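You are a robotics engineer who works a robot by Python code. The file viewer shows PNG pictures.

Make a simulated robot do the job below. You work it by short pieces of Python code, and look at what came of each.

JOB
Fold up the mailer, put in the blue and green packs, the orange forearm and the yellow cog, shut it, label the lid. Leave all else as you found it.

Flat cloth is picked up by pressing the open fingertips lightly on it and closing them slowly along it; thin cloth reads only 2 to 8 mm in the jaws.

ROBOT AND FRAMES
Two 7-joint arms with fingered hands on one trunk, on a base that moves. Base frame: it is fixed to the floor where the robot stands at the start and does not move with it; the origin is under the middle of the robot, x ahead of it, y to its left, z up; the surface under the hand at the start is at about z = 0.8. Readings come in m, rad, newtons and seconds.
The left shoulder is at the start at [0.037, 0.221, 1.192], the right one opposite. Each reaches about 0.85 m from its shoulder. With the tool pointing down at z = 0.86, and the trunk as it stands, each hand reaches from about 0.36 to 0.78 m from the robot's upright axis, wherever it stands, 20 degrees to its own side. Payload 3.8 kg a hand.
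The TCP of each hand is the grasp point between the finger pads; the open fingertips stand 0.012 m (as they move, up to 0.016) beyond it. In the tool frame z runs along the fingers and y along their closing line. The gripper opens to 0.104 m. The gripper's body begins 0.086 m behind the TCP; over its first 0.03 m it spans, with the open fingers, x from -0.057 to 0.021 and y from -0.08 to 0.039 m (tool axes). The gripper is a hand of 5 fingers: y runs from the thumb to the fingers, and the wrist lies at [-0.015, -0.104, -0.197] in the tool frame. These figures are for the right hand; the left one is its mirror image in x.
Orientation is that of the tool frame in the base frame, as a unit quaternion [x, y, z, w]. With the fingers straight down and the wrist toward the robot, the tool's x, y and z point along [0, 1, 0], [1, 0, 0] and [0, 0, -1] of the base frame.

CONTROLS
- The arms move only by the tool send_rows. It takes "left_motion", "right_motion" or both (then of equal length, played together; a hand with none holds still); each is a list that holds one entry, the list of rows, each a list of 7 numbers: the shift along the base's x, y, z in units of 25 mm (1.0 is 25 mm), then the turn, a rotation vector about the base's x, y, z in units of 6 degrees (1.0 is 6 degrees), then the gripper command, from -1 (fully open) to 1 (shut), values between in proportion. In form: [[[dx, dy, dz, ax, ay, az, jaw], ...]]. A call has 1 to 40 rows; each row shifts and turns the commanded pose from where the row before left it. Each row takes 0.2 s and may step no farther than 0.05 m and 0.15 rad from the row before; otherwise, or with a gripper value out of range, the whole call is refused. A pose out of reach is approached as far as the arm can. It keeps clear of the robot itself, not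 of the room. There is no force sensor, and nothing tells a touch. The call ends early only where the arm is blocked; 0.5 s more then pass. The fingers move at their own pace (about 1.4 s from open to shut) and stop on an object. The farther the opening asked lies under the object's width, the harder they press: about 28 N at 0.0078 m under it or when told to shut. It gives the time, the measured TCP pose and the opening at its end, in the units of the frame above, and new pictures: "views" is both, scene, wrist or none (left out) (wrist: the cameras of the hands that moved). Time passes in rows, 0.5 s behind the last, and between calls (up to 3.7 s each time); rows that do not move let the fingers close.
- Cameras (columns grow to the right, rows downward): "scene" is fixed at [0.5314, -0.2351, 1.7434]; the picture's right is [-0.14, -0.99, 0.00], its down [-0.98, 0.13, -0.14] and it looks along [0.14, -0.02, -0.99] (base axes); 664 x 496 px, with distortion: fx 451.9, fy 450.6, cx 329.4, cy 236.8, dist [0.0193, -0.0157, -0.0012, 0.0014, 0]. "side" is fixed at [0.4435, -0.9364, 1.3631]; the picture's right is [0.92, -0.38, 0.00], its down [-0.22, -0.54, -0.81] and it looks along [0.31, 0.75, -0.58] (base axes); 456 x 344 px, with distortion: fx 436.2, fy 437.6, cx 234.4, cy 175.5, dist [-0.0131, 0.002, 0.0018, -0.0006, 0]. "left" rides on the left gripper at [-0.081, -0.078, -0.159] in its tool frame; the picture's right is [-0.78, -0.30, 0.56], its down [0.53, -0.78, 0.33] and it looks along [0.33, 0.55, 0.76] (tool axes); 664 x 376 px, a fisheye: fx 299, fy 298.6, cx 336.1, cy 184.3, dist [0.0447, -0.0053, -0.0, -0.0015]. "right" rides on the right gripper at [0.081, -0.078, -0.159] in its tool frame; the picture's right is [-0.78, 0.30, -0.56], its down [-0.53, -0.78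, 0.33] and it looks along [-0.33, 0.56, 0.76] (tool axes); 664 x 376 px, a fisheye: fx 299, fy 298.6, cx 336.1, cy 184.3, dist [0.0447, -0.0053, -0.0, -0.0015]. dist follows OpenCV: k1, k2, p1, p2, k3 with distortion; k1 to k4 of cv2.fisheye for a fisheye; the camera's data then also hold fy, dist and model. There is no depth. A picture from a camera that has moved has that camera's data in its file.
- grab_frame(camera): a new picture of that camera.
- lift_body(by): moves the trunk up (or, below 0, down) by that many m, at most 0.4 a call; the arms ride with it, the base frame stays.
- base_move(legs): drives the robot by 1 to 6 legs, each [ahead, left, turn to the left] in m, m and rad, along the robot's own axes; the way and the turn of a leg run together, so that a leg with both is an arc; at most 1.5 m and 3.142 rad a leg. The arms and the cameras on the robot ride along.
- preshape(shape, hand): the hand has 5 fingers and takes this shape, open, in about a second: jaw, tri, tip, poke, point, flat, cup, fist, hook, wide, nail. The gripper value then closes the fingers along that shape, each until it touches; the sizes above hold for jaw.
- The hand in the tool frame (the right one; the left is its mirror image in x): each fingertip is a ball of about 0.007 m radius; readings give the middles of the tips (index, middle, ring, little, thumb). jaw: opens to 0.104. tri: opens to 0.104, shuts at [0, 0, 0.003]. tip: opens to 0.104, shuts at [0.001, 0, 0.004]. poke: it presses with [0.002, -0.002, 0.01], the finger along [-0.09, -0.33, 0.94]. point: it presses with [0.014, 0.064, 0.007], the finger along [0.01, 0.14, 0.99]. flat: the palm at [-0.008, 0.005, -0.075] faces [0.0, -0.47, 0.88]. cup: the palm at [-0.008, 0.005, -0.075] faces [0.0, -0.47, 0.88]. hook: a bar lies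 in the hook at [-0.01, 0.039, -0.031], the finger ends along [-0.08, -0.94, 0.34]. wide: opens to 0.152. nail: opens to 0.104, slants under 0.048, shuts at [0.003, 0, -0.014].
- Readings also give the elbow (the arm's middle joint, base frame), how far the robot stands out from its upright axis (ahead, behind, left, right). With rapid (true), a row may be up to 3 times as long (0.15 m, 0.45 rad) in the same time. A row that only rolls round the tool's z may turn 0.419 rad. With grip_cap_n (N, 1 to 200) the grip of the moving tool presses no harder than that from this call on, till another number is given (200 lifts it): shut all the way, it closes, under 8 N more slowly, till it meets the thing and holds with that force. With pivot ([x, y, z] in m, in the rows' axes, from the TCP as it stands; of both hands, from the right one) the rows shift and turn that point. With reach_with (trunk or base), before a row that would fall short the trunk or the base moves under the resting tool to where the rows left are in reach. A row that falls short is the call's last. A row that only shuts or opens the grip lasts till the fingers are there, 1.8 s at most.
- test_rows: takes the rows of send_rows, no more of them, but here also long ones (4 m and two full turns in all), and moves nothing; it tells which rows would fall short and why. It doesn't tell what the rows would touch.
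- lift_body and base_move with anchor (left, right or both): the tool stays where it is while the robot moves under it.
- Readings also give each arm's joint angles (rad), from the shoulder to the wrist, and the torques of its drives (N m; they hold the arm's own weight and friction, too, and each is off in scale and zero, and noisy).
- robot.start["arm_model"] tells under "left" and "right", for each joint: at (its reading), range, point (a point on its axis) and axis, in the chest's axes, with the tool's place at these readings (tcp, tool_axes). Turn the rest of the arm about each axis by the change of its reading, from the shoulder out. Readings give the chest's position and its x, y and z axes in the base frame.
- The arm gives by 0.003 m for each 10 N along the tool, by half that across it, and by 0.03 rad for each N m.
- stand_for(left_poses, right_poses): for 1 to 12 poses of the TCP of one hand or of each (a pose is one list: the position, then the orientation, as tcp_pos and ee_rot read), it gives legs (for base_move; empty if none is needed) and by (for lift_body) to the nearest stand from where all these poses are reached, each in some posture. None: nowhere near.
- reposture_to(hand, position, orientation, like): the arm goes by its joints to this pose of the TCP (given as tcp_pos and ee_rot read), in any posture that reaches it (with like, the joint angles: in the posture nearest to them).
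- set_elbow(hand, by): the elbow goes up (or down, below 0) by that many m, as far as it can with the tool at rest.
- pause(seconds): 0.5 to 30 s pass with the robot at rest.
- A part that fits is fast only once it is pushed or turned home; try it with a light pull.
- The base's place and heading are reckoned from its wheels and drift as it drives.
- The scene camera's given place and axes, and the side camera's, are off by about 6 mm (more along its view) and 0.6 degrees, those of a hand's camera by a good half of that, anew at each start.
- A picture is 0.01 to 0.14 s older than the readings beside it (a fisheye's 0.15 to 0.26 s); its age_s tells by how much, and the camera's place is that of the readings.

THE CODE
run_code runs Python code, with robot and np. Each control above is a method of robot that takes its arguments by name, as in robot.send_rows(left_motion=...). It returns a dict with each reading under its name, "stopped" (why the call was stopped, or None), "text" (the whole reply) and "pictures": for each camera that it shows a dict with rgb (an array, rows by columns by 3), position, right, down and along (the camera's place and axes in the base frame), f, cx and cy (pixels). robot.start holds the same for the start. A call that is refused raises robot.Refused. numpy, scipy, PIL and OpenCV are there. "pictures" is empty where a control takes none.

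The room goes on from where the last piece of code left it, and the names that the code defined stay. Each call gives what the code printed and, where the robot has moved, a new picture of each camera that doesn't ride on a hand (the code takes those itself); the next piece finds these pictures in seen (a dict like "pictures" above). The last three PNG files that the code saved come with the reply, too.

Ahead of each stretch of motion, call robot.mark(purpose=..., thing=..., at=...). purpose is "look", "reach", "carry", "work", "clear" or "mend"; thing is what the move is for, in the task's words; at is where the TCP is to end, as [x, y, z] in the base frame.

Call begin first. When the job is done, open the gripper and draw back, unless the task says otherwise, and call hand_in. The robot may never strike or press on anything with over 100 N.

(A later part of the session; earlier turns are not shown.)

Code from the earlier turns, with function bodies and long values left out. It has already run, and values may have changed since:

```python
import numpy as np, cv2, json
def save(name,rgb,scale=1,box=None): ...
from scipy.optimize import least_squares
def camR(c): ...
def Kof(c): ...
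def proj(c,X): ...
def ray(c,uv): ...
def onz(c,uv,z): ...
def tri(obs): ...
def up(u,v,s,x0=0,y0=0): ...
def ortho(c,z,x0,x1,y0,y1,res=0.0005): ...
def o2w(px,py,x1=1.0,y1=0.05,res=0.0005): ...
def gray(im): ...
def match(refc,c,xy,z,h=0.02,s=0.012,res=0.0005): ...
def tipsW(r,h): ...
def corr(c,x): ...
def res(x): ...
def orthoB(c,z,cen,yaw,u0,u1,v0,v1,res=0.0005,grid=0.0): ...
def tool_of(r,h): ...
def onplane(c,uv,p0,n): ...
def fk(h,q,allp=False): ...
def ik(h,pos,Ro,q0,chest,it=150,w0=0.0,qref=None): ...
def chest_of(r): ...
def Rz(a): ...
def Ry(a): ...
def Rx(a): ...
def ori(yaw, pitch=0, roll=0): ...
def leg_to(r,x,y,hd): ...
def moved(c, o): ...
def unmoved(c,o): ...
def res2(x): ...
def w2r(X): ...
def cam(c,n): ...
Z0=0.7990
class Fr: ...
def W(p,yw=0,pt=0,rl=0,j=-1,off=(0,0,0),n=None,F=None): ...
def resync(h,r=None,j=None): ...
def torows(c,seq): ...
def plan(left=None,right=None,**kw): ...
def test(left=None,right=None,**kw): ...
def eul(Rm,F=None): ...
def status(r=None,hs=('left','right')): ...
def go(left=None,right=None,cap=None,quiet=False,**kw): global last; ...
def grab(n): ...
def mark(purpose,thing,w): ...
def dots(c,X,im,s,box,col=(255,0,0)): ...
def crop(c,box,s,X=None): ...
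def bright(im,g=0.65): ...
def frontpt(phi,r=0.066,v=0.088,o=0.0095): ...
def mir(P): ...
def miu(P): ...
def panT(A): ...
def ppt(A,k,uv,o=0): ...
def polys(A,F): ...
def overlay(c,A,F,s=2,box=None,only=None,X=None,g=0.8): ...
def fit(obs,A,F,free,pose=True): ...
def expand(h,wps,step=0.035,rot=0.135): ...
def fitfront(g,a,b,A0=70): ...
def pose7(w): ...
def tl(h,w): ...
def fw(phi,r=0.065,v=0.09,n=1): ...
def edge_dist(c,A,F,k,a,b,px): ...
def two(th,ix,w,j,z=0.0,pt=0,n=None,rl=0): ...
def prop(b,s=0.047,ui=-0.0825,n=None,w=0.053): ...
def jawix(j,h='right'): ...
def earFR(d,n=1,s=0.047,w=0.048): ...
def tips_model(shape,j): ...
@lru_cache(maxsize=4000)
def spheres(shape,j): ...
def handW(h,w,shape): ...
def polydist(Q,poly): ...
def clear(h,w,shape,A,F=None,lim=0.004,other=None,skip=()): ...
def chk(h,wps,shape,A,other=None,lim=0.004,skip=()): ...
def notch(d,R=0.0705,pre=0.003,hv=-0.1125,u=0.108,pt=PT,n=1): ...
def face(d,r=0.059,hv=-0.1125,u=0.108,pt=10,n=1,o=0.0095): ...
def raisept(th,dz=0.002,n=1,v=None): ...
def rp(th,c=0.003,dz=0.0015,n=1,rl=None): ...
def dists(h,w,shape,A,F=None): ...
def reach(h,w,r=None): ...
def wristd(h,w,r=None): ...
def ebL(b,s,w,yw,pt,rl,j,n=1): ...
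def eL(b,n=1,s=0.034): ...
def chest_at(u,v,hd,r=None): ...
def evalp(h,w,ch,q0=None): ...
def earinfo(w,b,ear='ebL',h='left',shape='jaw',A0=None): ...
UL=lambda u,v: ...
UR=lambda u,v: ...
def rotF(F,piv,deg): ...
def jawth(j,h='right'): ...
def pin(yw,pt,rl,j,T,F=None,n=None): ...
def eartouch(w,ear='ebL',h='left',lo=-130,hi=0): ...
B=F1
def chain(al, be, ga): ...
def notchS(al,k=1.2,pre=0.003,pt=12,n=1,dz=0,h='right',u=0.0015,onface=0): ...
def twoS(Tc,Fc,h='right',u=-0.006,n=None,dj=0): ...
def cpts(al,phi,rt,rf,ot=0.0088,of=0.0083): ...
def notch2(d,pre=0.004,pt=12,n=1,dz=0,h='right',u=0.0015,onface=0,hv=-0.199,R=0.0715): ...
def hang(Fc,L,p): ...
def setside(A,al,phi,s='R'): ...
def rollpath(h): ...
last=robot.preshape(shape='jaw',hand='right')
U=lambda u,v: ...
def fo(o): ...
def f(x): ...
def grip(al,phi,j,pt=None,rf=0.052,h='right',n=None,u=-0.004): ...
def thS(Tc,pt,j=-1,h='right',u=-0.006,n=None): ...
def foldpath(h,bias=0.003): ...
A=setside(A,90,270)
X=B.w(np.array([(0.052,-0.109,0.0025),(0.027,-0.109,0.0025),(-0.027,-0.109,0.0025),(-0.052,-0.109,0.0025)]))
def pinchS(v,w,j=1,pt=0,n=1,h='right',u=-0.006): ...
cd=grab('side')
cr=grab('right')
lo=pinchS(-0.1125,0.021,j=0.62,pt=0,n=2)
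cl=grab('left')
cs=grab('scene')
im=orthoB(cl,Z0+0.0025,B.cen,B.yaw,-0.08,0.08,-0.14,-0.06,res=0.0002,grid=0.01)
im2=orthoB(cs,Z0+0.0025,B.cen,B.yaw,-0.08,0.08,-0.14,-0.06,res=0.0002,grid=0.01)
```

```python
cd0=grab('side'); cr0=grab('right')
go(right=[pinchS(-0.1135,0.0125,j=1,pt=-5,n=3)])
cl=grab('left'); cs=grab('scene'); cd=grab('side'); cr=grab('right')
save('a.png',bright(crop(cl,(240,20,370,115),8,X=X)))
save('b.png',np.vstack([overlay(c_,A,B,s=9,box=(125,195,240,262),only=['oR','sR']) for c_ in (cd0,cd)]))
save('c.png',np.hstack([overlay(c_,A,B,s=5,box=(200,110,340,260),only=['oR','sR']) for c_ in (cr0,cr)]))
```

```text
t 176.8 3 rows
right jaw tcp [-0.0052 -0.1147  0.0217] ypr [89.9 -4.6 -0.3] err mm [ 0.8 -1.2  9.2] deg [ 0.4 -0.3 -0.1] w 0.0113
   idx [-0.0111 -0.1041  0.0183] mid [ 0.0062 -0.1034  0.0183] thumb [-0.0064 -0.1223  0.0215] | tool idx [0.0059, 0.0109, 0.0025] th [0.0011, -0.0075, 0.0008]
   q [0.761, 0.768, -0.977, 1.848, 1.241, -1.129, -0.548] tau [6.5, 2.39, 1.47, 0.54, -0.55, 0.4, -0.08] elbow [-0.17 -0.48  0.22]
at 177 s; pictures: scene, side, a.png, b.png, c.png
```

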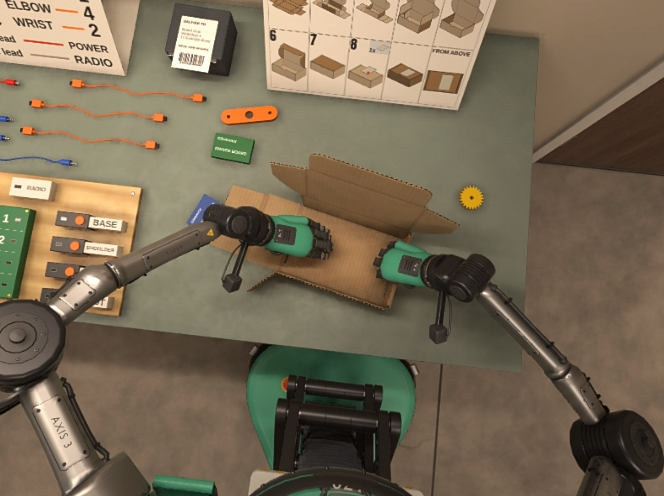

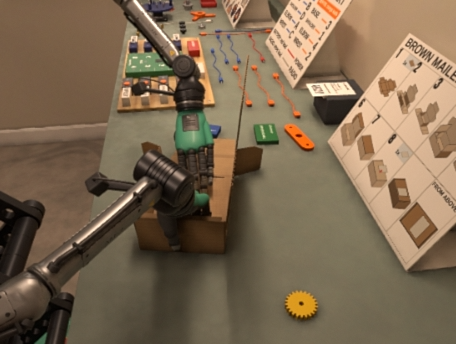

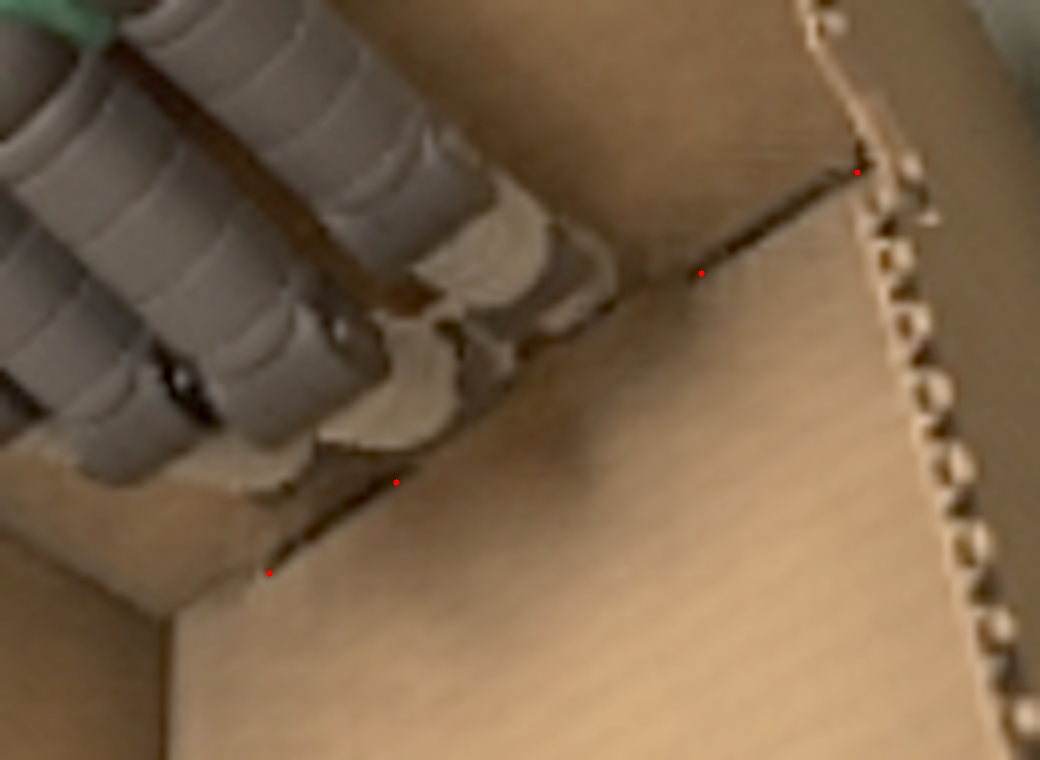

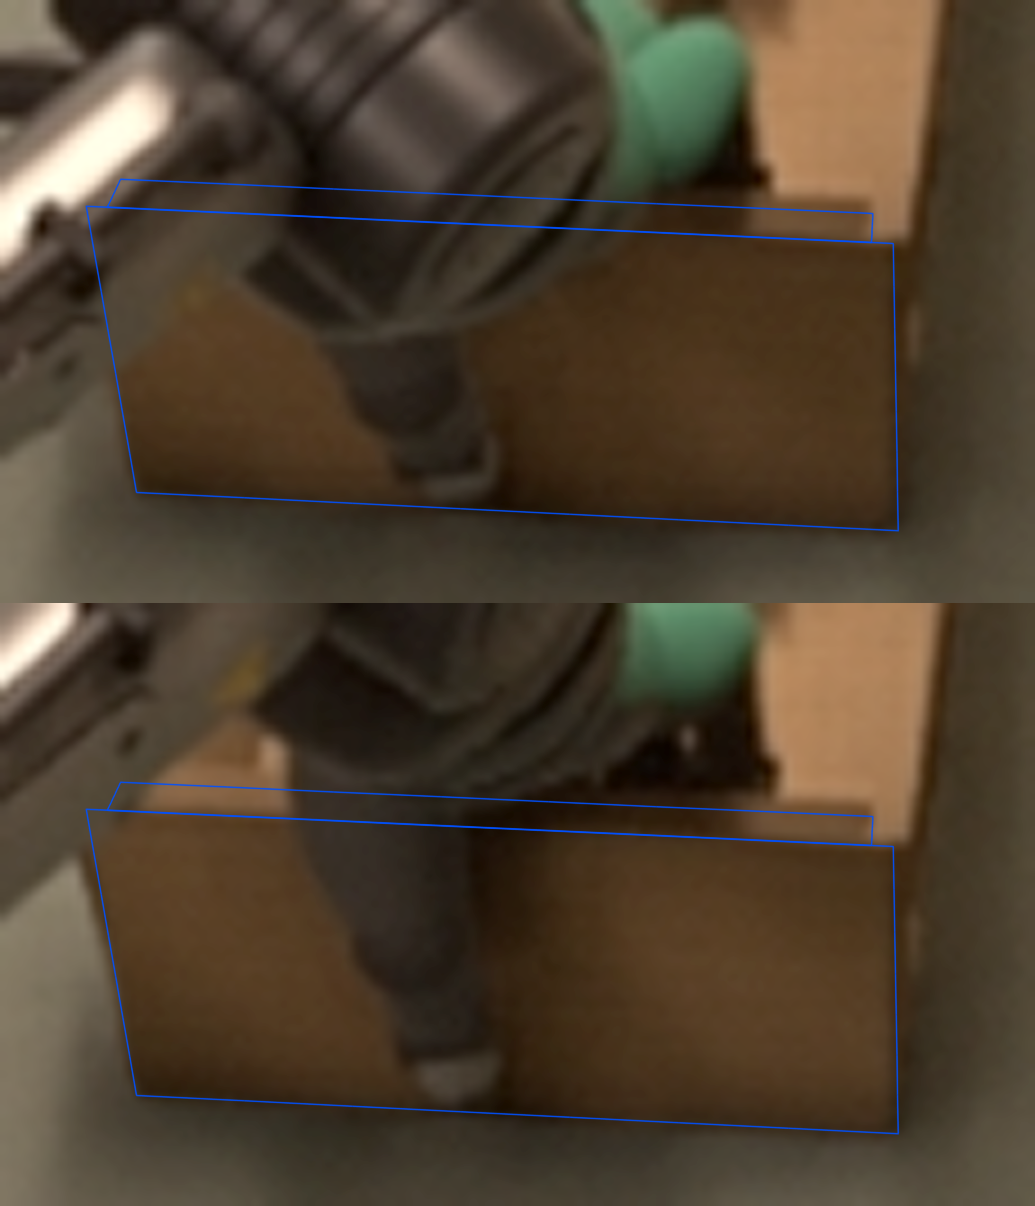

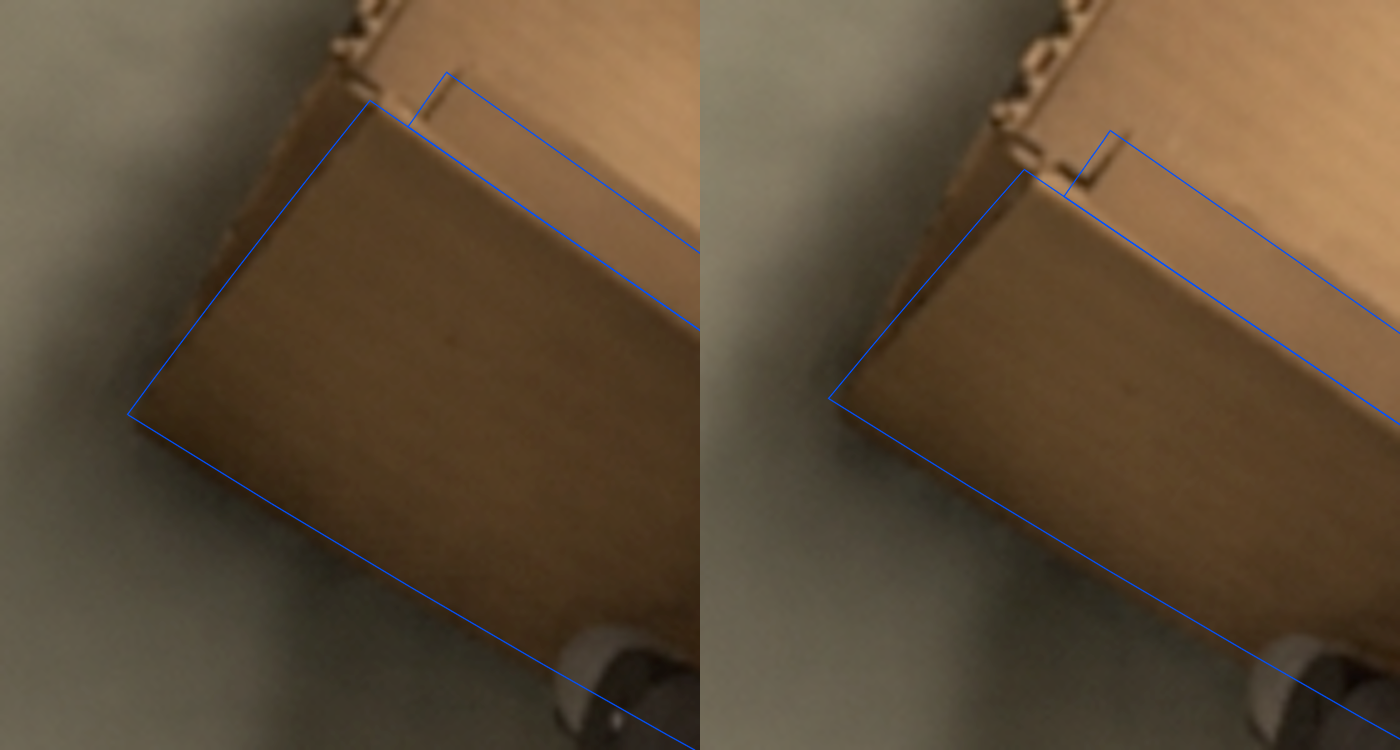

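```python
def RF(ah,lf,rel):
    x,y,h=last['robot x, y, heading']; return Fr(np.array([x+ah*np.cos(h)-lf*np.sin(h),y+ah*np.sin(h)+lf*np.cos(h)]),h+np.radians(rel))
Bold=B; Bn=RF(0.44,-0.01,4); print(Bn.cen,np.degrees(Bn.yaw))
B=Bn
def earpose(ear,d,s,w,yw,pt,rl,j,n=1,o=0.0085):
    sg=1 if ear=='ebL' else -1
    p=ppt(dict(A,**{ear:d}),ear,(sg*(0.0737+w),0.1125+s),-o)
    return W(p,yw,pt,rl,j=j,off=jawix(j,'left') if ear=='ebL' else jawth(j),n=n)
def pushed(w,ear,d0,A0=None):
    # ear angle at which the hand just touches its outer face
    for d in np.arange(min(d0+30,179),d0-40,-1.0):
        A2=dict(A0 or A); A2[ear]=d; nm,D=dists('left',w,'jaw',A2)
        if D[ear].min()<0: return d
PB=[(-58,.058,.052,-28,0,-58,-0.4),(-35,.055,.052,-22,0,-58,-0.4),(-10,.052,.052,-14,0,-58,-0.4),(15,.05,.052,-8,2,-58,-0.3),(40,.05,.052,-3,5,-58,-0.2),(65,.05,.052,0,9,-58,-0.1),(90,.05,.052,2,13,-58,0),(112,.05,.052,4,17,-58,0),(132,.05,.052,6,21,-58,0),(150,.052,.052,8,24,-58,0),(165,.054,.052,10,26,-58,0)]
for p_ in PB:
    w_=earpose('ebL',*p_); d=pushed(w_,'ebL',p_[0]); e,m,i,q,el=evalp('left',w_,chest_of(last))
    print(p_[0],d,earinfo(w_,d if d is not None else p_[0]),f'{e*1000:.0f}/{m:.2f}')
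B=Bold
```

```text
[ 0.5966 -0.3108] -10.381240657783664
-58 -56.0 midT d=-1 s=0.067 w=0.038; idxT d=-0 s=0.068 w=0.061; idxM d=-0 s=0.068 w=0.061; {'table': ('litT', 11)} wr=0.548 0/0.52
-35 -35.0 midT d=-0 s=0.065 w=0.038; idxT d=0 s=0.056 w=0.052; idxT d=0 s=0.061 w=0.056; {} wr=0.517 0/0.54
-10 -11.0 idxT d=-1 s=0.053 w=0.052; idxT d=1 s=0.058 w=0.056; midT d=1 s=0.061 w=0.038; {} wr=0.473 0/0.62
15 14.0 idxT d=-0 s=0.051 w=0.052; idxT d=3 s=0.055 w=0.056; midT d=4 s=0.058 w=0.038; {} wr=0.432 0/0.71
40 39.0 idxT d=-0 s=0.051 w=0.052; idxT d=4 s=0.053 w=0.056; midT d=7 s=0.056 w=0.038; {} wr=0.394 0/0.54
65 64.0 idxT d=-0 s=0.050 w=0.052; idxT d=4 s=0.051 w=0.056; midT d=8 s=0.053 w=0.038; {} wr=0.367 0/0.43
90 89.0 idxT d=-0 s=0.050 w=0.052; idxT d=4 s=0.049 w=0.056; midT d=9 s=0.049 w=0.038; {} wr=0.353 0/0.38
112 111.0 idxT d=-0 s=0.050 w=0.052; idxT d=4 s=0.048 w=0.056; midT d=8 s=0.046 w=0.038; {} wr=0.350 0/0.37
132 131.0 idxT d=-0 s=0.050 w=0.052; idxT d=3 s=0.047 w=0.056; midT d=6 s=0.044 w=0.038; {'front': ('thB', 11), 'efL': ('wrist', 7)} wr=0.357 0/0.40
150 149.0 idxT d=-0 s=0.052 w=0.052; idxT d=3 s=0.048 w=0.056; midT d=4 s=0.044 w=0.038; {'front': ('palm', 9), 'efL': ('wrist', -12)} wr=0.370 0/0.45
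165 164.0 idxT d=-0 s=0.054 w=0.052; midT d=0 s=0.034 w=0.044; midM d=0 s=0.034 w=0.044; {'front': ('palm', -10), 'back': ('midM', 9), 'efL': ('wrist', -21)} wr=0.383 0/0.50
at 177 s; pictures: none, as the robot has not moved
```

```python
B=Bn
PB=[(-60,.057,.054,-30,0,-56,-0.4),(-35,.054,.054,-24,0,-56,-0.4),(-10,.052,.054,-18,0,-54,-0.4),(15,.05,.054,-14,2,-51,-0.4),(40,.05,.054,-11,5,-47,-0.4),(65,.05,.054,-9,8,-43,-0.4),(90,.05,.054,-7,11,-39,-0.4),(112,.05,.054,-5,14,-35,-0.4),(132,.05,.054,-3,17,-32,-0.4),(150,.052,.054,-2,19,-30,-0.4),(166,.054,.054,-1,21,-28,-0.4)]
for p_ in PB:
    w_=earpose('ebL',*p_); d=pushed(w_,'ebL',p_[0]); e,m,i,q,el=evalp('left',w_,chest_of(last))
    print(p_[0],d,earinfo(w_,d if d is not None else p_[0]),f'{e*1000:.0f}/{m:.2f}')
Ab=dict(A,ebL=82)
PF=[(-60,.056,.045,-5,5,-45,-0.2),(-35,.054,.046,-7,4,-44,-0.2),(-10,.052,.048,-9,2,-43,-0.2),(15,.05,.05,-11,0,-42,-0.2),(40,.05,.052,-13,-2,-41,-0.1),(65,.05,.052,-15,-4,-40,0),(90,.05,.052,-17,-6,-39,0),(112,.05,.052,-19,-8,-38,0),(132,.05,.052,-21,-10,-37,0),(150,.052,.052,-23,-11,-36,0),(166,.054,.052,-25,-12,-35,0)]
for p_ in PF:
    w_=earpose('efL',*p_); d=pushed(w_,'efL',p_[0],Ab); e,m,i,q,el=evalp('left',w_,chest_of(last))
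    print(p_[0],d,earinfo(w_,d if d is not None else p_[0],ear='efL',A0=Ab),f'{e*1000:.0f}/{m:.2f}')
B=Bold
```

```text
-60 -57.0 midT d=-0 s=0.066 w=0.040; idxT d=1 s=0.067 w=0.063; idxM d=1 s=0.067 w=0.063; {} wr=0.550 0/0.51
-35 -35.0 midT d=-0 s=0.064 w=0.040; idxT d=0 s=0.055 w=0.054; idxT d=0 s=0.059 w=0.059; {} wr=0.518 0/0.52
-10 -11.0 idxT d=-1 s=0.053 w=0.054; idxT d=1 s=0.057 w=0.059; midT d=2 s=0.062 w=0.041; {} wr=0.476 0/0.53
15 14.0 idxT d=-0 s=0.051 w=0.054; idxT d=2 s=0.054 w=0.059; idxM d=5 s=0.057 w=0.064; {} wr=0.432 0/0.66
40 39.0 idxT d=-0 s=0.051 w=0.054; idxT d=3 s=0.052 w=0.059; idxM d=6 s=0.054 w=0.064; {} wr=0.387 0/0.52
65 64.0 idxT d=-0 s=0.050 w=0.055; idxT d=3 s=0.051 w=0.060; idxM d=7 s=0.051 w=0.065; {} wr=0.352 0/0.38
90 89.0 idxT d=-0 s=0.050 w=0.055; idxT d=3 s=0.050 w=0.060; idxM d=6 s=0.049 w=0.065; {} wr=0.329 0/0.29
112 111.0 idxT d=-0 s=0.050 w=0.055; idxT d=2 s=0.049 w=0.060; idxM d=5 s=0.047 w=0.066; {'front': ('thP', 3), 'efL': ('thP', 3)} wr=0.320 0/0.25
132 131.0 idxT d=-0 s=0.050 w=0.055; idxT d=2 s=0.048 w=0.060; idxM d=4 s=0.047 w=0.066; {'front': ('thP', 8), 'efL': ('thB', 10)} wr=0.324 0/0.27
150 149.0 idxT d=-0 s=0.052 w=0.055; idxT d=1 s=0.050 w=0.060; idxM d=3 s=0.048 w=0.066; {} wr=0.334 0/0.30
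166 168.0 midM d=-0 s=0.032 w=0.057; midT d=-0 s=0.032 w=0.057; midT d=2 s=0.036 w=0.052; {'back': ('midM', 6), 'lid': ('midM', 11)} wr=0.346 0/0.35
-60 -51.0 thP d=-0 s=0.071 w=0.067; thP d=1 s=0.069 w=0.061; thT d=1 s=0.069 w=0.061; {} wr=0.295 0/0.16
-35 -32.0 thT d=-0 s=0.064 w=0.057; thP d=0 s=0.070 w=0.063; thT d=0 s=0.070 w=0.063; {} wr=0.308 0/0.21
-10 -9.0 thT d=-0 s=0.052 w=0.048; thT d=1 s=0.057 w=0.054; thT d=1 s=0.062 w=0.059; {} wr=0.327 0/0.28
15 16.0 thT d=-0 s=0.050 w=0.050; thT d=2 s=0.055 w=0.056; thT d=5 s=0.059 w=0.062; {} wr=0.347 0/0.36
40 40.0 thT d=-1 s=0.050 w=0.052; thT d=3 s=0.053 w=0.058; thT d=7 s=0.056 w=0.064; {'ebL': ('idxT', 4)} wr=0.366 0/0.08
65 65.0 thT d=-1 s=0.050 w=0.052; thT d=4 s=0.051 w=0.058; thT d=9 s=0.052 w=0.064; {'ebL': ('idxT', -8)} wr=0.383 1/0.03
90 90.0 thT d=-1 s=0.050 w=0.052; thT d=4 s=0.050 w=0.058; thT d=9 s=0.049 w=0.064; {'back': ('midP', 8), 'ebL': ('midM', -9), 'dL': ('palm', 8)} wr=0.397 0/0.03
112 112.0 thT d=-0 s=0.050 w=0.052; thT d=4 s=0.048 w=0.058; thT d=7 s=0.046 w=0.064; {'back': ('ringP', 3), 'lid': ('midP', 7), 'ebL': ('ringP', -8), 'dL': ('palm', 3)} wr=0.405 0/0.03
132 132.0 thT d=-0 s=0.050 w=0.052; thT d=3 s=0.047 w=0.058; thT d=6 s=0.044 w=0.064; {'back': ('ringP', 9), 'lid': ('ringP', 9), 'ebL': ('litP', -9), 'dL': ('palm', 4)} wr=0.409 0/0.03
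150 150.0 thT d=-0 s=0.052 w=0.052; thT d=2 s=0.048 w=0.058; thT d=4 s=0.044 w=0.065; {'ebL': ('litP', -2), 'dL': ('palm', 10)} wr=0.409 0/0.03
166 166.0 thT d=-0 s=0.054 w=0.052; thT d=1 s=0.050 w=0.059; thT d=2 s=0.046 w=0.065; {'ebL': ('palm', 8)} wr=0.406 1/0.03
at 177 s; pictures: none, as the robot has not moved
```

```python
B=Bn
def pushed(w,ear,hi,lo,A0=None):
    for d in np.arange(hi,lo,-1.0):
        A2=dict(A0 or A); A2[ear]=d; nm,D=dists('left',w,'jaw',A2)
        if D[ear].min()<0: return d
PB=[((0.152,0.142,0.04),-62,48,-58),((0.125,0.156,0.04),-66,48,-30),((0.095,0.17,0.04),-70,48,-5),((0.066,0.17,0.041),-74,47,20),((0.04,0.155,0.043),-79,46,50),((0.018,0.133,0.045),-84,45,80),((0.004,0.108,0.046),-88,45,105),((0.003,0.082,0.046),-90,45,140),((0.011,0.056,0.046),-92,45,165)]
for p_,yw,pt,d0 in PB:
    w_=W(p_,yw,pt,j=0.75); d=pushed(w_,'ebL',min(d0+30,179),d0-40); e,m,i,q,el=evalp('left',w_,chest_of(last))
    print(d0,d,earinfo(w_,d if d is not None else d0),f'{e*1000:.0f}/{m:.2f} q{i+1}')
Ab=dict(A,ebL=82)
for d0,s_,w0 in [(-68,.056,.05),(-40,.052,.05),(-12,.05,.05),(15,.05,.05),(40,.05,.05),(65,.05,.05),(90,.05,.05),(112,.05,.05),(132,.05,.05),(150,.052,.05),(166,.054,.05)]:
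    w_=earpose('efL',d0,s_,w0,-88,46,0,0.05); d=pushed(w_,'efL',min(d0+30,179),d0-40,Ab); e,m,i,q,el=evalp('left',w_,chest_of(last))
    print(d0,d,earinfo(w_,d if d is not None else d0,ear='efL',A0=Ab),f'{e*1000:.0f}/{m:.2f} q{i+1}')
B=Bold
```

```text
-58 -71.0 idxT d=-0 s=0.074 w=0.059; idxM d=0 s=0.073 w=0.065; idxT d=0 s=0.073 w=0.065; {} wr=0.546 0/1.16 q4
-30 -24.0 thP d=-0 s=0.079 w=0.032; thT d=-0 s=0.079 w=0.032; thT d=1 s=0.074 w=0.032; {} wr=0.539 0/1.21 q4
-5 0.0 idxM d=-0 s=0.052 w=0.067; idxM d=1 s=0.056 w=0.074; idxM d=3 s=0.048 w=0.060; {} wr=0.530 0/1.16 q6
20 31.0 idxM d=-0 s=0.055 w=0.065; idxM d=0 s=0.050 w=0.058; idxT d=0 s=0.050 w=0.058; {} wr=0.517 0/1.13 q6
50 63.0 idxT d=-1 s=0.050 w=0.045; idxT d=-0 s=0.052 w=0.051; idxM d=0 s=0.054 w=0.058; {} wr=0.505 0/1.07 q4
80 92.0 midM d=-1 s=0.048 w=0.059; midT d=-1 s=0.048 w=0.059; midT d=1 s=0.048 w=0.053; {} wr=0.495 0/1.02 q4
105 117.0 ringM d=-1 s=0.049 w=0.064; ringT d=-1 s=0.049 w=0.064; ringT d=0 s=0.049 w=0.058; {} wr=0.491 0/1.00 q4
140 143.0 litT d=-1 s=0.047 w=0.062; litT d=1 s=0.043 w=0.068; litT d=4 s=0.040 w=0.073; {} wr=0.494 0/1.01 q4
165 162.0 litT d=-1 s=0.065 w=0.063; litT d=1 s=0.061 w=0.068; litT d=3 s=0.057 w=0.073; {'lid': ('palm', 11), 'dL': ('palm', 9)} wr=0.506 0/1.07 q4
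-68 -47.0 thP d=-0 s=0.068 w=0.064; thP d=2 s=0.065 w=0.057; thT d=2 s=0.065 w=0.057; {} wr=0.374 0/0.46 q4
-40 -28.0 thP d=-1 s=0.069 w=0.057; thT d=-1 s=0.069 w=0.057; thP d=-0 s=0.073 w=0.064; {} wr=0.387 0/0.52 q4
-12 -8.0 thP d=-0 s=0.071 w=0.057; thT d=-0 s=0.071 w=0.057; thT d=1 s=0.064 w=0.055; {'front': ('midT', 11)} wr=0.404 0/0.59 q4
15 15.0 thT d=-1 s=0.050 w=0.050; thT d=1 s=0.057 w=0.053; thT d=3 s=0.064 w=0.055; {} wr=0.420 0/0.66 q4
40 40.0 thT d=-1 s=0.050 w=0.050; thT d=4 s=0.056 w=0.053; thT d=9 s=0.061 w=0.055; {} wr=0.434 0/0.72 q4
65 65.0 thT d=-1 s=0.050 w=0.050; thT d=6 s=0.053 w=0.053; thT d=12 s=0.056 w=0.055; {} wr=0.443 0/0.76 q4
90 90.0 thT d=-1 s=0.050 w=0.050; thT d=7 s=0.050 w=0.053; thT d=14 s=0.049 w=0.055; {} wr=0.446 0/0.77 q4
112 112.0 thT d=-1 s=0.050 w=0.050; thT d=6 s=0.047 w=0.053; thT d=12 s=0.044 w=0.055; {} wr=0.444 0/0.76 q4
132 132.0 thT d=-1 s=0.050 w=0.050; thT d=4 s=0.045 w=0.053; thT d=9 s=0.039 w=0.055; {} wr=0.438 0/0.74 q4
150 150.0 thT d=-1 s=0.052 w=0.050; thT d=2 s=0.045 w=0.053; thT d=5 s=0.039 w=0.055; {} wr=0.430 0/0.70 q4
166 166.0 thT d=-1 s=0.054 w=0.050; thT d=0 s=0.047 w=0.053; thT d=2 s=0.039 w=0.055; {'front': ('thP', 9)} wr=0.421 0/0.66 q4
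at 177 s; pictures: none, as the robot has not moved
```

```python
def lerpF(F0,F1,t,piv=(0,-0.1125)):
    a=F0.w((piv[0],piv[1],0))[:2]*(1-t)+F1.w((piv[0],piv[1],0))[:2]*t; y=F0.yaw*(1-t)+F1.yaw*t
    return Fr(a-np.array([[np.cos(y),-np.sin(y)],[np.sin(y),np.cos(y)]])@np.array(piv),y)
B=Bold
ts=[0,0,0,0.1,0.3,0.55,0.8,0.95,1,1,1,1]
Rw=[W((-0.006,-0.1135,0.0225),90,-3,j=1,n=1,F=lerpF(Bold,Bn,t)) for t in ts]; Rw[0]=W((-0.006,-0.1135,0.018),90,-4,j=1,n=1)
prehook=W((0.168,0.205,0.04),-62,48,j=0.75,F=Bn,n=4)
Lw=[W((-0.022,0.10,0.035),-78,3,j=-0.85,n=1),W((-0.022,0.16,0.06),-74,14,j=-0.5,n=2),W((0.0,0.25,0.06),-62,32,j=0.1,n=3),W((0.125,0.235,0.05),-68,42,j=0.5,n=2,F=Bn),prehook]
seq=plan(Lw,Rw); print(len(seq['left']))
for i,(l,r_) in enumerate(zip(seq['left'],seq['right'])):
    F=lerpF(Bold,Bn,ts[min(i,len(ts)-1)]); print(i,F.b(l['p']).round(3),clear('left',l,'jaw',A,F=F,lim=0.015,other=(r_,'jaw')))
test(left=Lw,right=Rw); None
```

```text
12
0 [-0.022  0.1    0.035] []
1 [-0.022  0.13   0.047] []
2 [-0.022  0.16   0.06 ] []
3 [-0.009  0.194  0.06 ] []
4 [0.014 0.231 0.06 ] []
5 [0.045 0.268 0.06 ] []
6 [0.088 0.254 0.055] []
7 [0.121 0.235 0.05 ] []
8 [0.136 0.228 0.047] []
9 [0.147 0.22  0.045] []
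10 [0.157 0.213 0.043] []
11 [0.168 0.205 0.04 ] []
12 rows: every row is in reach
left fingertips at the last pose, as now bent (base frame): [[0.806, -0.181, 0.881], [0.823, -0.176, 0.881], [0.838, -0.168, 0.883], [0.848, -0.149, 0.893], [0.788, -0.105, 0.796]]
right fingertips at the last pose, as now bent (base frame): [[0.565, -0.41, 0.819], [0.583, -0.412, 0.82], [0.599, -0.415, 0.823], [0.613, -0.417, 0.835], [0.567, -0.428, 0.822]]
at 179 s; pictures: scene, side
```

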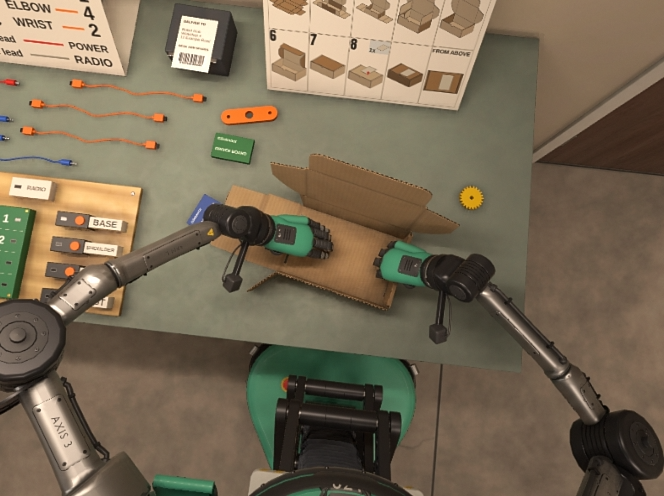

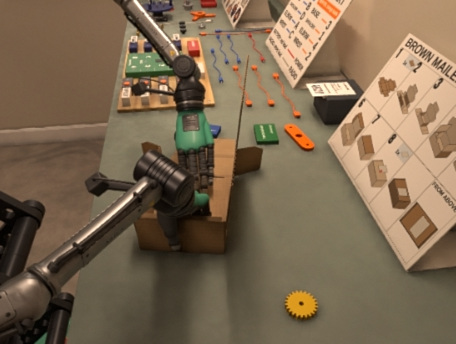

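```python
Lw=[W((-0.022,0.10,0.035),-78,3,j=-0.7,n=1),W((-0.022,0.16,0.065),-74,14,j=-0.3,n=2),W((0.0,0.25,0.072),-62,32,j=0.3,n=3),W((0.125,0.235,0.06),-68,42,j=0.7,n=2,F=Bn),prehook]
for k in (10,11): Rw[k]=W((-0.006,-0.1135,0.0225),90,-3,j=0.6,n=1,F=Bn)
mark('carry','mailer: turn it square',Rw[-1])
go(left=Lw,right=Rw,quiet=True); B=Bn; status()
cl=grab('left'); cs=grab('scene'); cd=grab('side'); cr=grab('right')
save('a.png',overlay(cs,A,B,s=3,box=(180,160,520,370)))
save('b.png',overlay(cd,A,B,s=4,box=(100,90,290,290)))
save('c.png',np.vstack([overlay(cl,A,B,s=1),overlay(cr,A,B,s=1)]),1.5)
```

```text
left jaw tcp [0.1698 0.2074 0.0411] ypr [-62.2  48.3   0. ] err mm [1.8 2.4 1.1] deg [-0.2 -0.1 -0.2] w 0.0131
   idx [0.1691 0.195  0.0482] mid [0.1849 0.2015 0.0482] thumb [0.1666 0.2137 0.0292] | tool idx [-0.0064, 0.0124, 0.0032] th [0.0001, -0.0136, 0.0026]
   q [1.108, 0.852, -1.614, 1.009, 0.319, 0.918, 0.88] tau [14.85, 5.29, 5.87, -0.88, 0.56, 0.64, 0.12] elbow [-0.19  0.45  0.28]
right jaw tcp [-0.0055 -0.1129  0.025 ] ypr [89.8 -2.9 -0. ] err mm [0.5 0.6 2.5] deg [ 0.1 -0.  -0.2] w 0.0213
   idx [-0.0109 -0.0956  0.0209] mid [ 0.0057 -0.0975  0.0218] thumb [-0.006  -0.1167  0.0263] | tool idx [0.0055, 0.0174, 0.0032] th [0.0005, -0.0039, -0.0011]
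   q [0.798, 0.792, -0.93, 1.7, 1.499, -1.246, -1.009] tau [11.2, 4.73, 6.3, 2.96, 0.72, 0.45, -0.09] elbow [-0.27 -0.38  0.23]
at 183 s; pictures: scene, side, a.png, b.png, c.png
```

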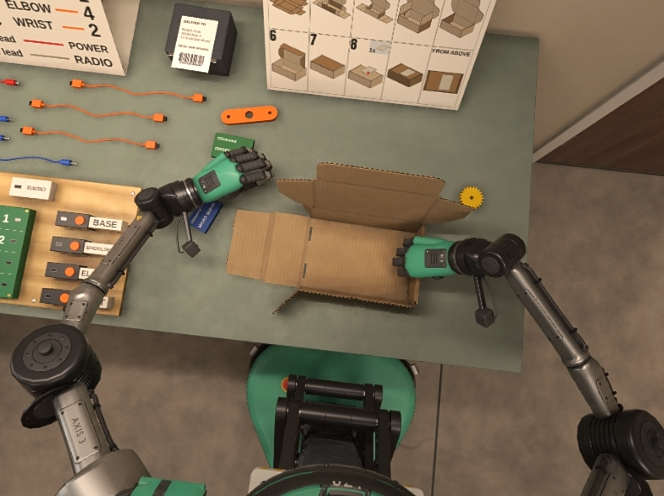

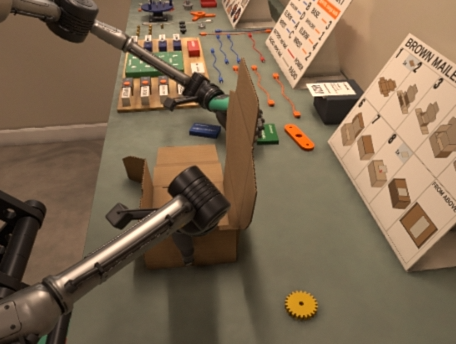

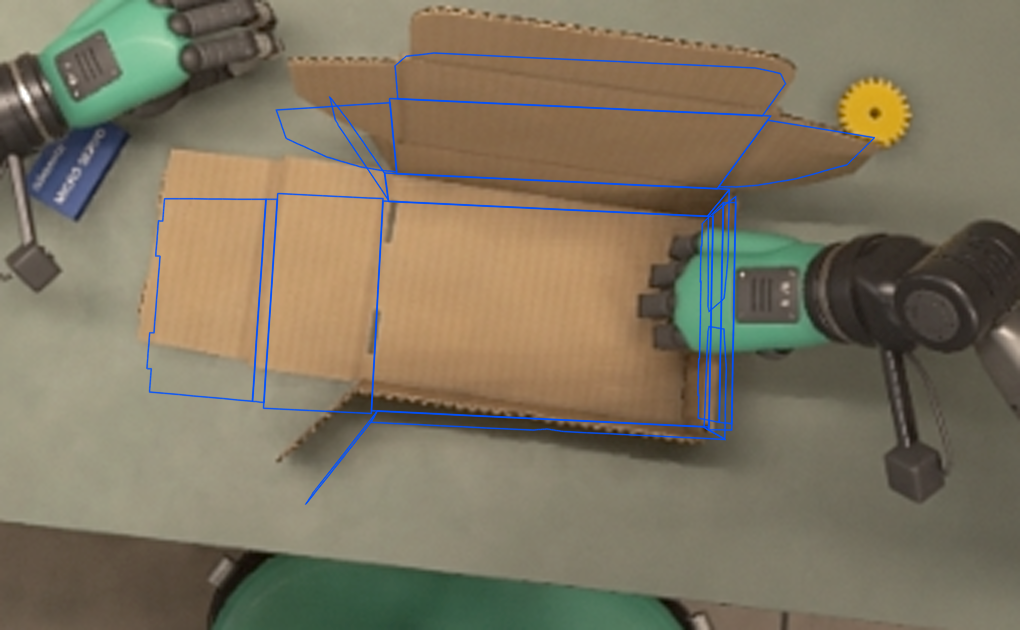

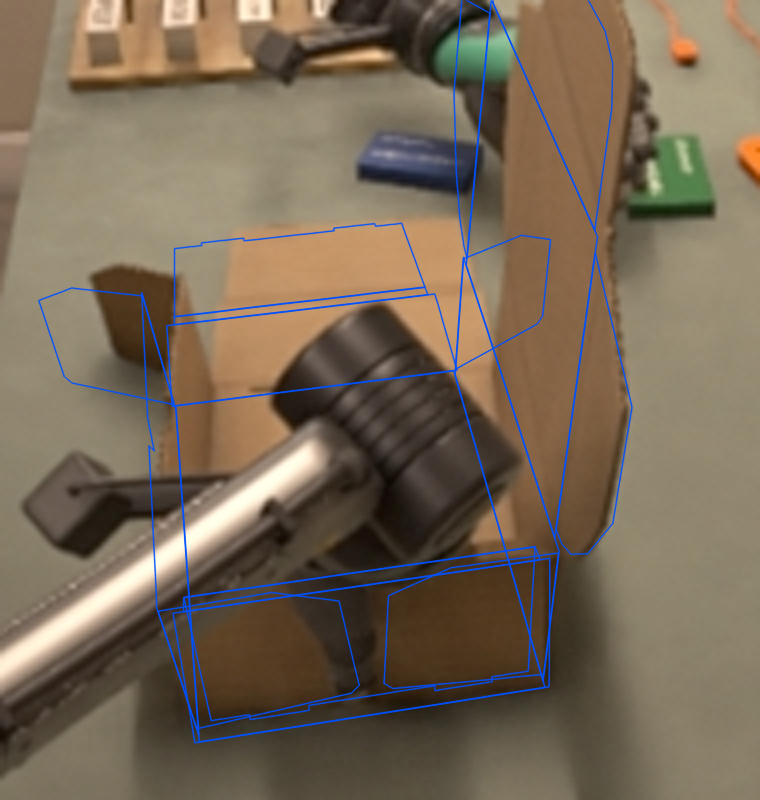

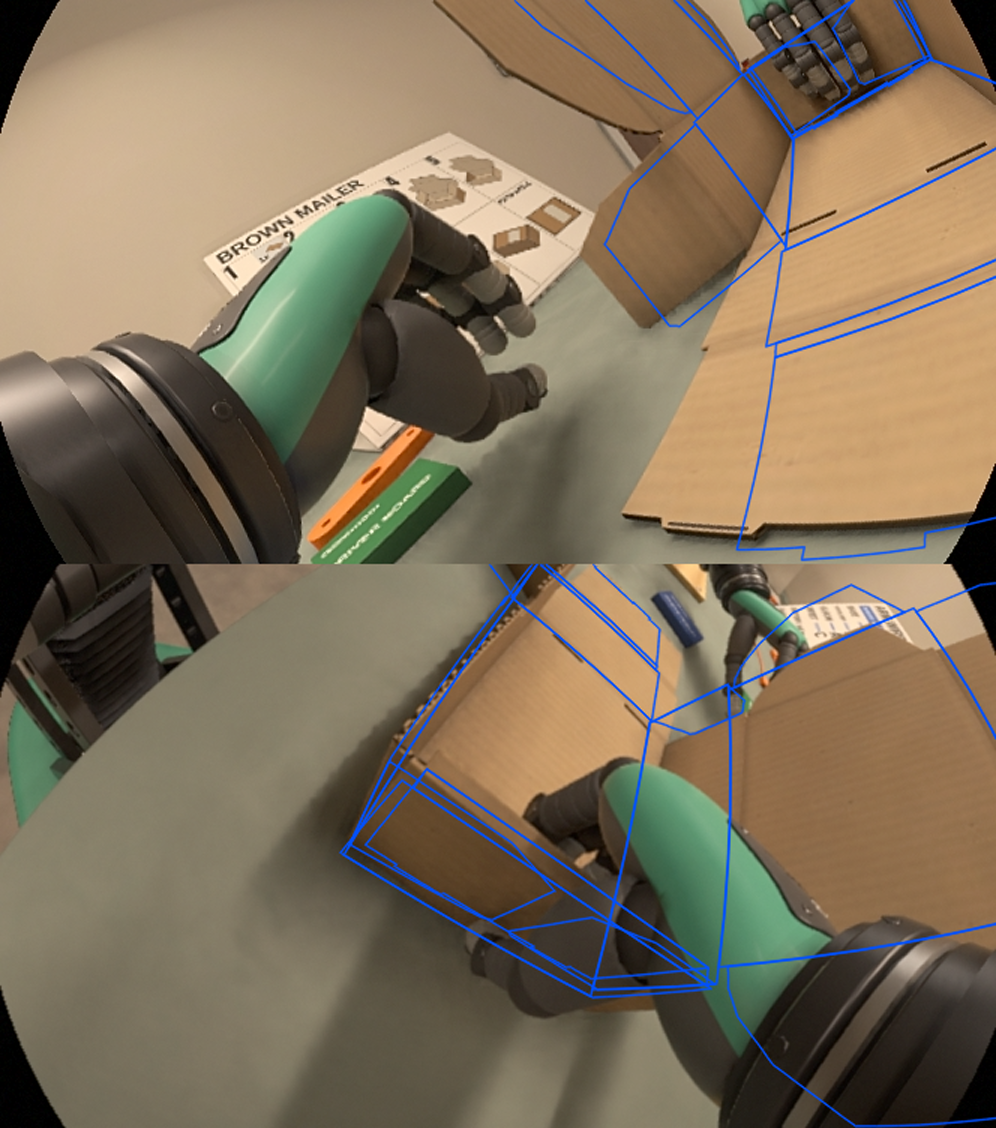

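```python
cl=grab('left'); cs=grab('scene'); cd=grab('side'); cr=grab('right')
U=lambda u,v:up(u,v,3,180,160); UL=lambda u,v:up(u,v,1.5,0,0); UR=lambda u,v:up(u,v-564,1.5,0,0)
obs=[(cs,'base',(0.039,0.109),U(391,221)),(cs,'base',(-0.039,0.109),U(374,331)),(cs,'iL',(0.068,0.2705),U(172,150)),(cs,'iL',(-0.068,0.2705),U(141,339)),
(cs,'efL',(-0.131,0.182),U(278,461)),(cs,'front',(-0.149,0.1125),U(359,391)),(cs,'front',(-0.149,-0.1125),U(703,442)),(cs,'dL',(0.2645,0.17),U(290,59)),(cs,'tuck',(0.357,0.094),U(416,11)),
(cl,'base',(0.039,0.109),UL(808,223)),(cl,'base',(-0.039,0.109),UL(957,156)),(cl,'iL',(0.068,0.2705),UL(624,513)),(cl,'oL',(0.0755,0.191),UL(702,348)),(cl,'ebL',(0.0775,0.182),UL(645,327)),(cl,'back',(0.148,0.1045),UL(662,133)),
(cr,'base',(-0.039,0.109),UR(568,647)),(cr,'front',(-0.149,-0.1125),UR(396,738))]
A1,F1=fit(obs,A,RF(0.445,0,-1),['front','efL','back','lid','ebL'])
B=F1;A=A1
save('a.png',overlay(cs,A,B,s=3,box=(180,150,520,350)))
save('c.png',np.vstack([overlay(cl,A,B,s=1),overlay(cr,A,B,s=1)]),1.5)
save('b.png',np.hstack([bright(crop(cl,(490,0,630,100),6)),bright(crop(cs,(390,230,440,330),6))]))
status()
```

```text
cen [ 0.6064 -0.3137] yaw -16.15 {'front': np.float64(83.0), 'efL': np.float64(-49.5), 'back': np.float64(83.0), 'lid': np.float64(0.8), 'ebL': np.float64(-58.8)} res [ 3.  -0.1  3.  -0.4  3.  -0.8  2.  -0.7  1.8 -1.6  0.9 -0.7  3.1 -0.2  3.1  0.3  5.4  1.   1.4  2.7 -0.1  4.6  1.9  3.8  1.   1.9 -0.3  0.   3.   3.5 -0.
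  1.3  0.7 -2. ]
left jaw tcp [0.1379 0.2235 0.0411] ypr [-56.4  48.3   0. ] err mm [1.5 2.5 1.1] deg [-0.2 -0.2 -0.2] w 0.0131
   idx [0.1384 0.2111 0.0482] mid [0.1535 0.2192 0.0482] thumb [0.134  0.2295 0.0292] | tool idx [-0.0064, 0.0124, 0.0032] th [0.0001, -0.0136, 0.0026]
   q [1.108, 0.852, -1.614, 1.009, 0.319, 0.918, 0.88] tau [14.85, 5.29, 5.87, -0.88, 0.56, 0.64, 0.12] elbow [-0.24  0.43  0.28]
right jaw tcp [-0.0043 -0.1127  0.025 ] ypr [95.6 -2.9 -0. ] err mm [0.5 0.7 2.5] deg [ 0.1 -0.  -0.2] w 0.0213
   idx [-0.0115 -0.0961  0.0209] mid [ 0.0052 -0.0964  0.0218] thumb [-0.0044 -0.1166  0.0263] | tool idx [0.0055, 0.0174, 0.0032] th [0.0005, -0.0039, -0.0011]
   q [0.798, 0.792, -0.93, 1.7, 1.499, -1.246, -1.009] tau [11.2, 4.73, 6.3, 2.96, 0.72, 0.45, -0.09] elbow [-0.24 -0.41  0.23]
at 183 s; pictures: a.png, c.png, b.png
```

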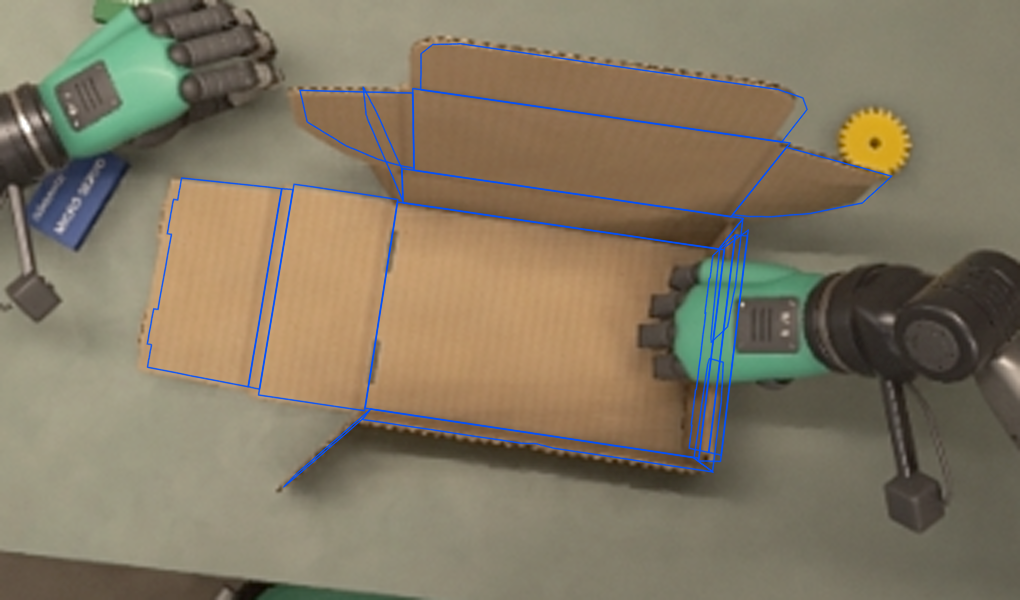

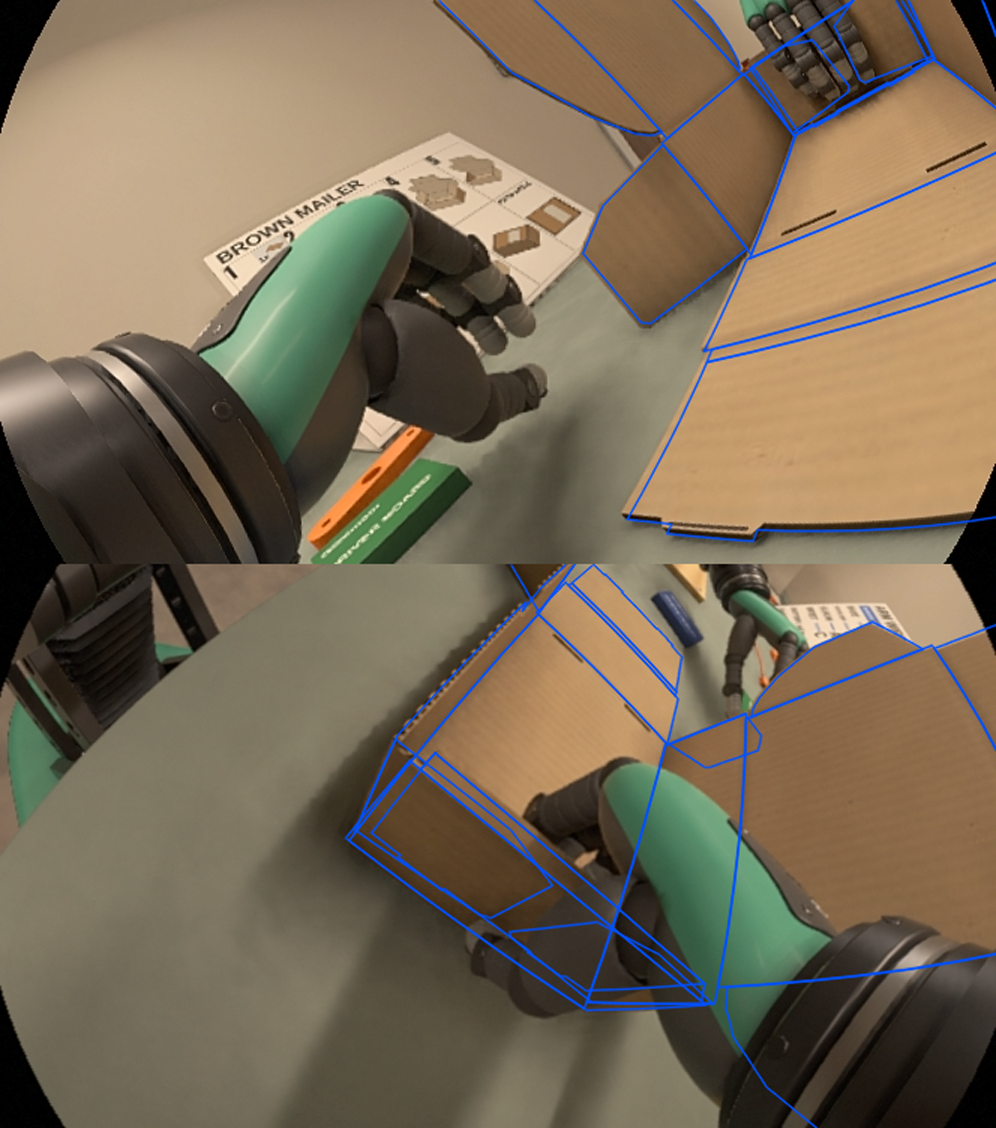

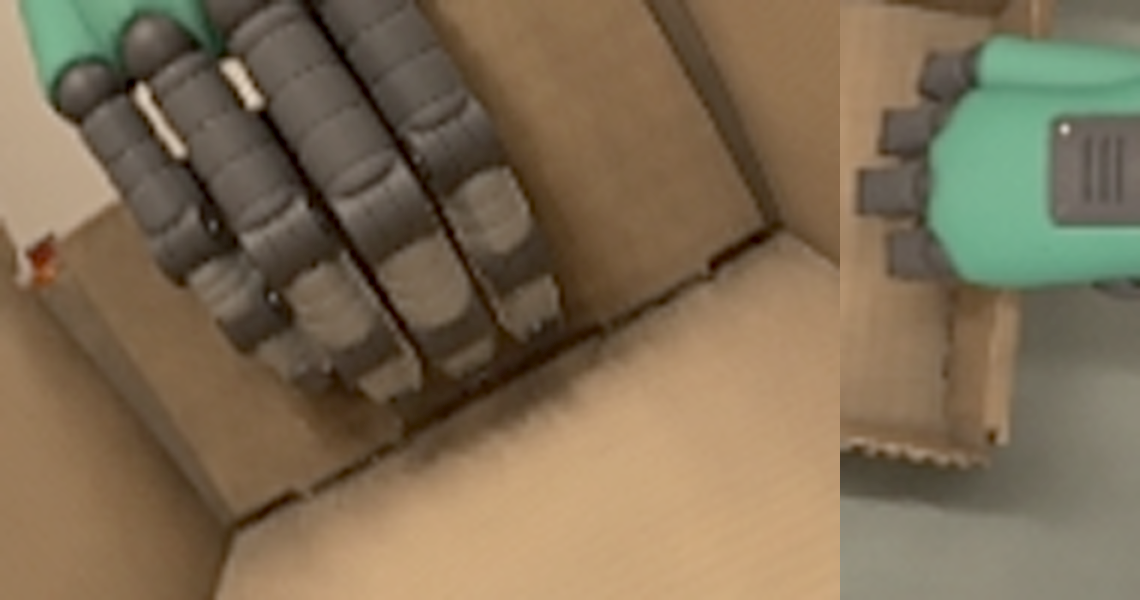

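```python
def fit2(obs,A,F,free):
    def un(x):
        A2=dict(A); A2.update({k:x[4+i] for i,k in enumerate(free)}); A2['roll']=x[3]; A2['h']=0.1165*np.sin(np.radians(abs(x[3]))); return A2,Fr(F.cen+x[:2],F.yaw+x[2])
    def f(x):
        A2,F2=un(x); return np.concatenate([proj(c,F2.w(ppt(A2,k,uv)))[0]-np.array(px) for c,k,uv,px in obs])
    s=least_squares(f,np.r_[0,0,0,0.5,[A.get(k,0)+0.0 for k in free]],x_scale=np.r_[.001,.001,.01,1,np.ones(len(free))])
    A2,F2=un(s.x); print('cen',F2.cen,'yaw',round(np.degrees(F2.yaw),2),{k:round(float(A2[k]),1) for k in free+['roll']},'res',np.round(f(s.x),1)); return A2,F2
A1,F1=fit2(obs,A,B,['front','efL','back','lid','ebL','oL'])
B=F1; A=dict(A1)
mark('clear','mailer: right side wall',W((-0.006,-0.1125,0.05),92,-3))
go(right=[W((-0.005,-0.1135,0.025),94,-3,j=0.15,n=2),W((-0.005,-0.1125,0.05),92,-3,j=0.15,n=2)])
cl=grab('left'); cs=grab('scene'); cd=grab('side'); cr=grab('right')
save('b.png',np.hstack([bright(crop(cl,(490,0,630,100),6)),bright(crop(cs,(390,230,440,330),6))]))
save('a.png',overlay(cs,A,B,s=3,box=(180,150,520,350)))
```

```text
cen [ 0.6078 -0.3117] yaw -14.81 {'front': 80.6, 'efL': -46.1, 'back': 82.2, 'lid': 1.4, 'ebL': -61.9, 'oL': 1.3, 'roll': 0.6} res [ 1.3  0.3  2.1  0.3  0.2  0.7  0.5  1.6  0.7 -0.6  0.7  1.9  3.3 -0.3  1.3  0.7  4.1  0.3  1.8  1.2  1.3  1.1 -1.6  1.6  0.1 -1.2 -1.6 -0.2  0.5  2.1  0.5
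 -1.4  0.5 -0.4]
t 184.1 4 rows
right jaw tcp [-0.0053 -0.113   0.0526] ypr [92.2 -2.9  0. ] err mm [-0.3 -0.5  2.6] deg [0.1 0.  0.2] w 0.0526
   idx [-0.0124 -0.0788  0.0467] mid [ 0.0046 -0.0813  0.0468] thumb [-0.0037 -0.1499  0.0525] | tool idx [0.0058, 0.0347, 0.0042] th [-0.0002, -0.0369, 0.002]
   q [0.831, 0.803, -0.906, 1.74, 1.504, -1.276, -0.927] tau [11.55, 4.02, 6.02, 2.15, 0.47, 0.3, -0.06] elbow [-0.24 -0.41  0.24]
at 184 s; pictures: scene, side, b.png, a.png
```

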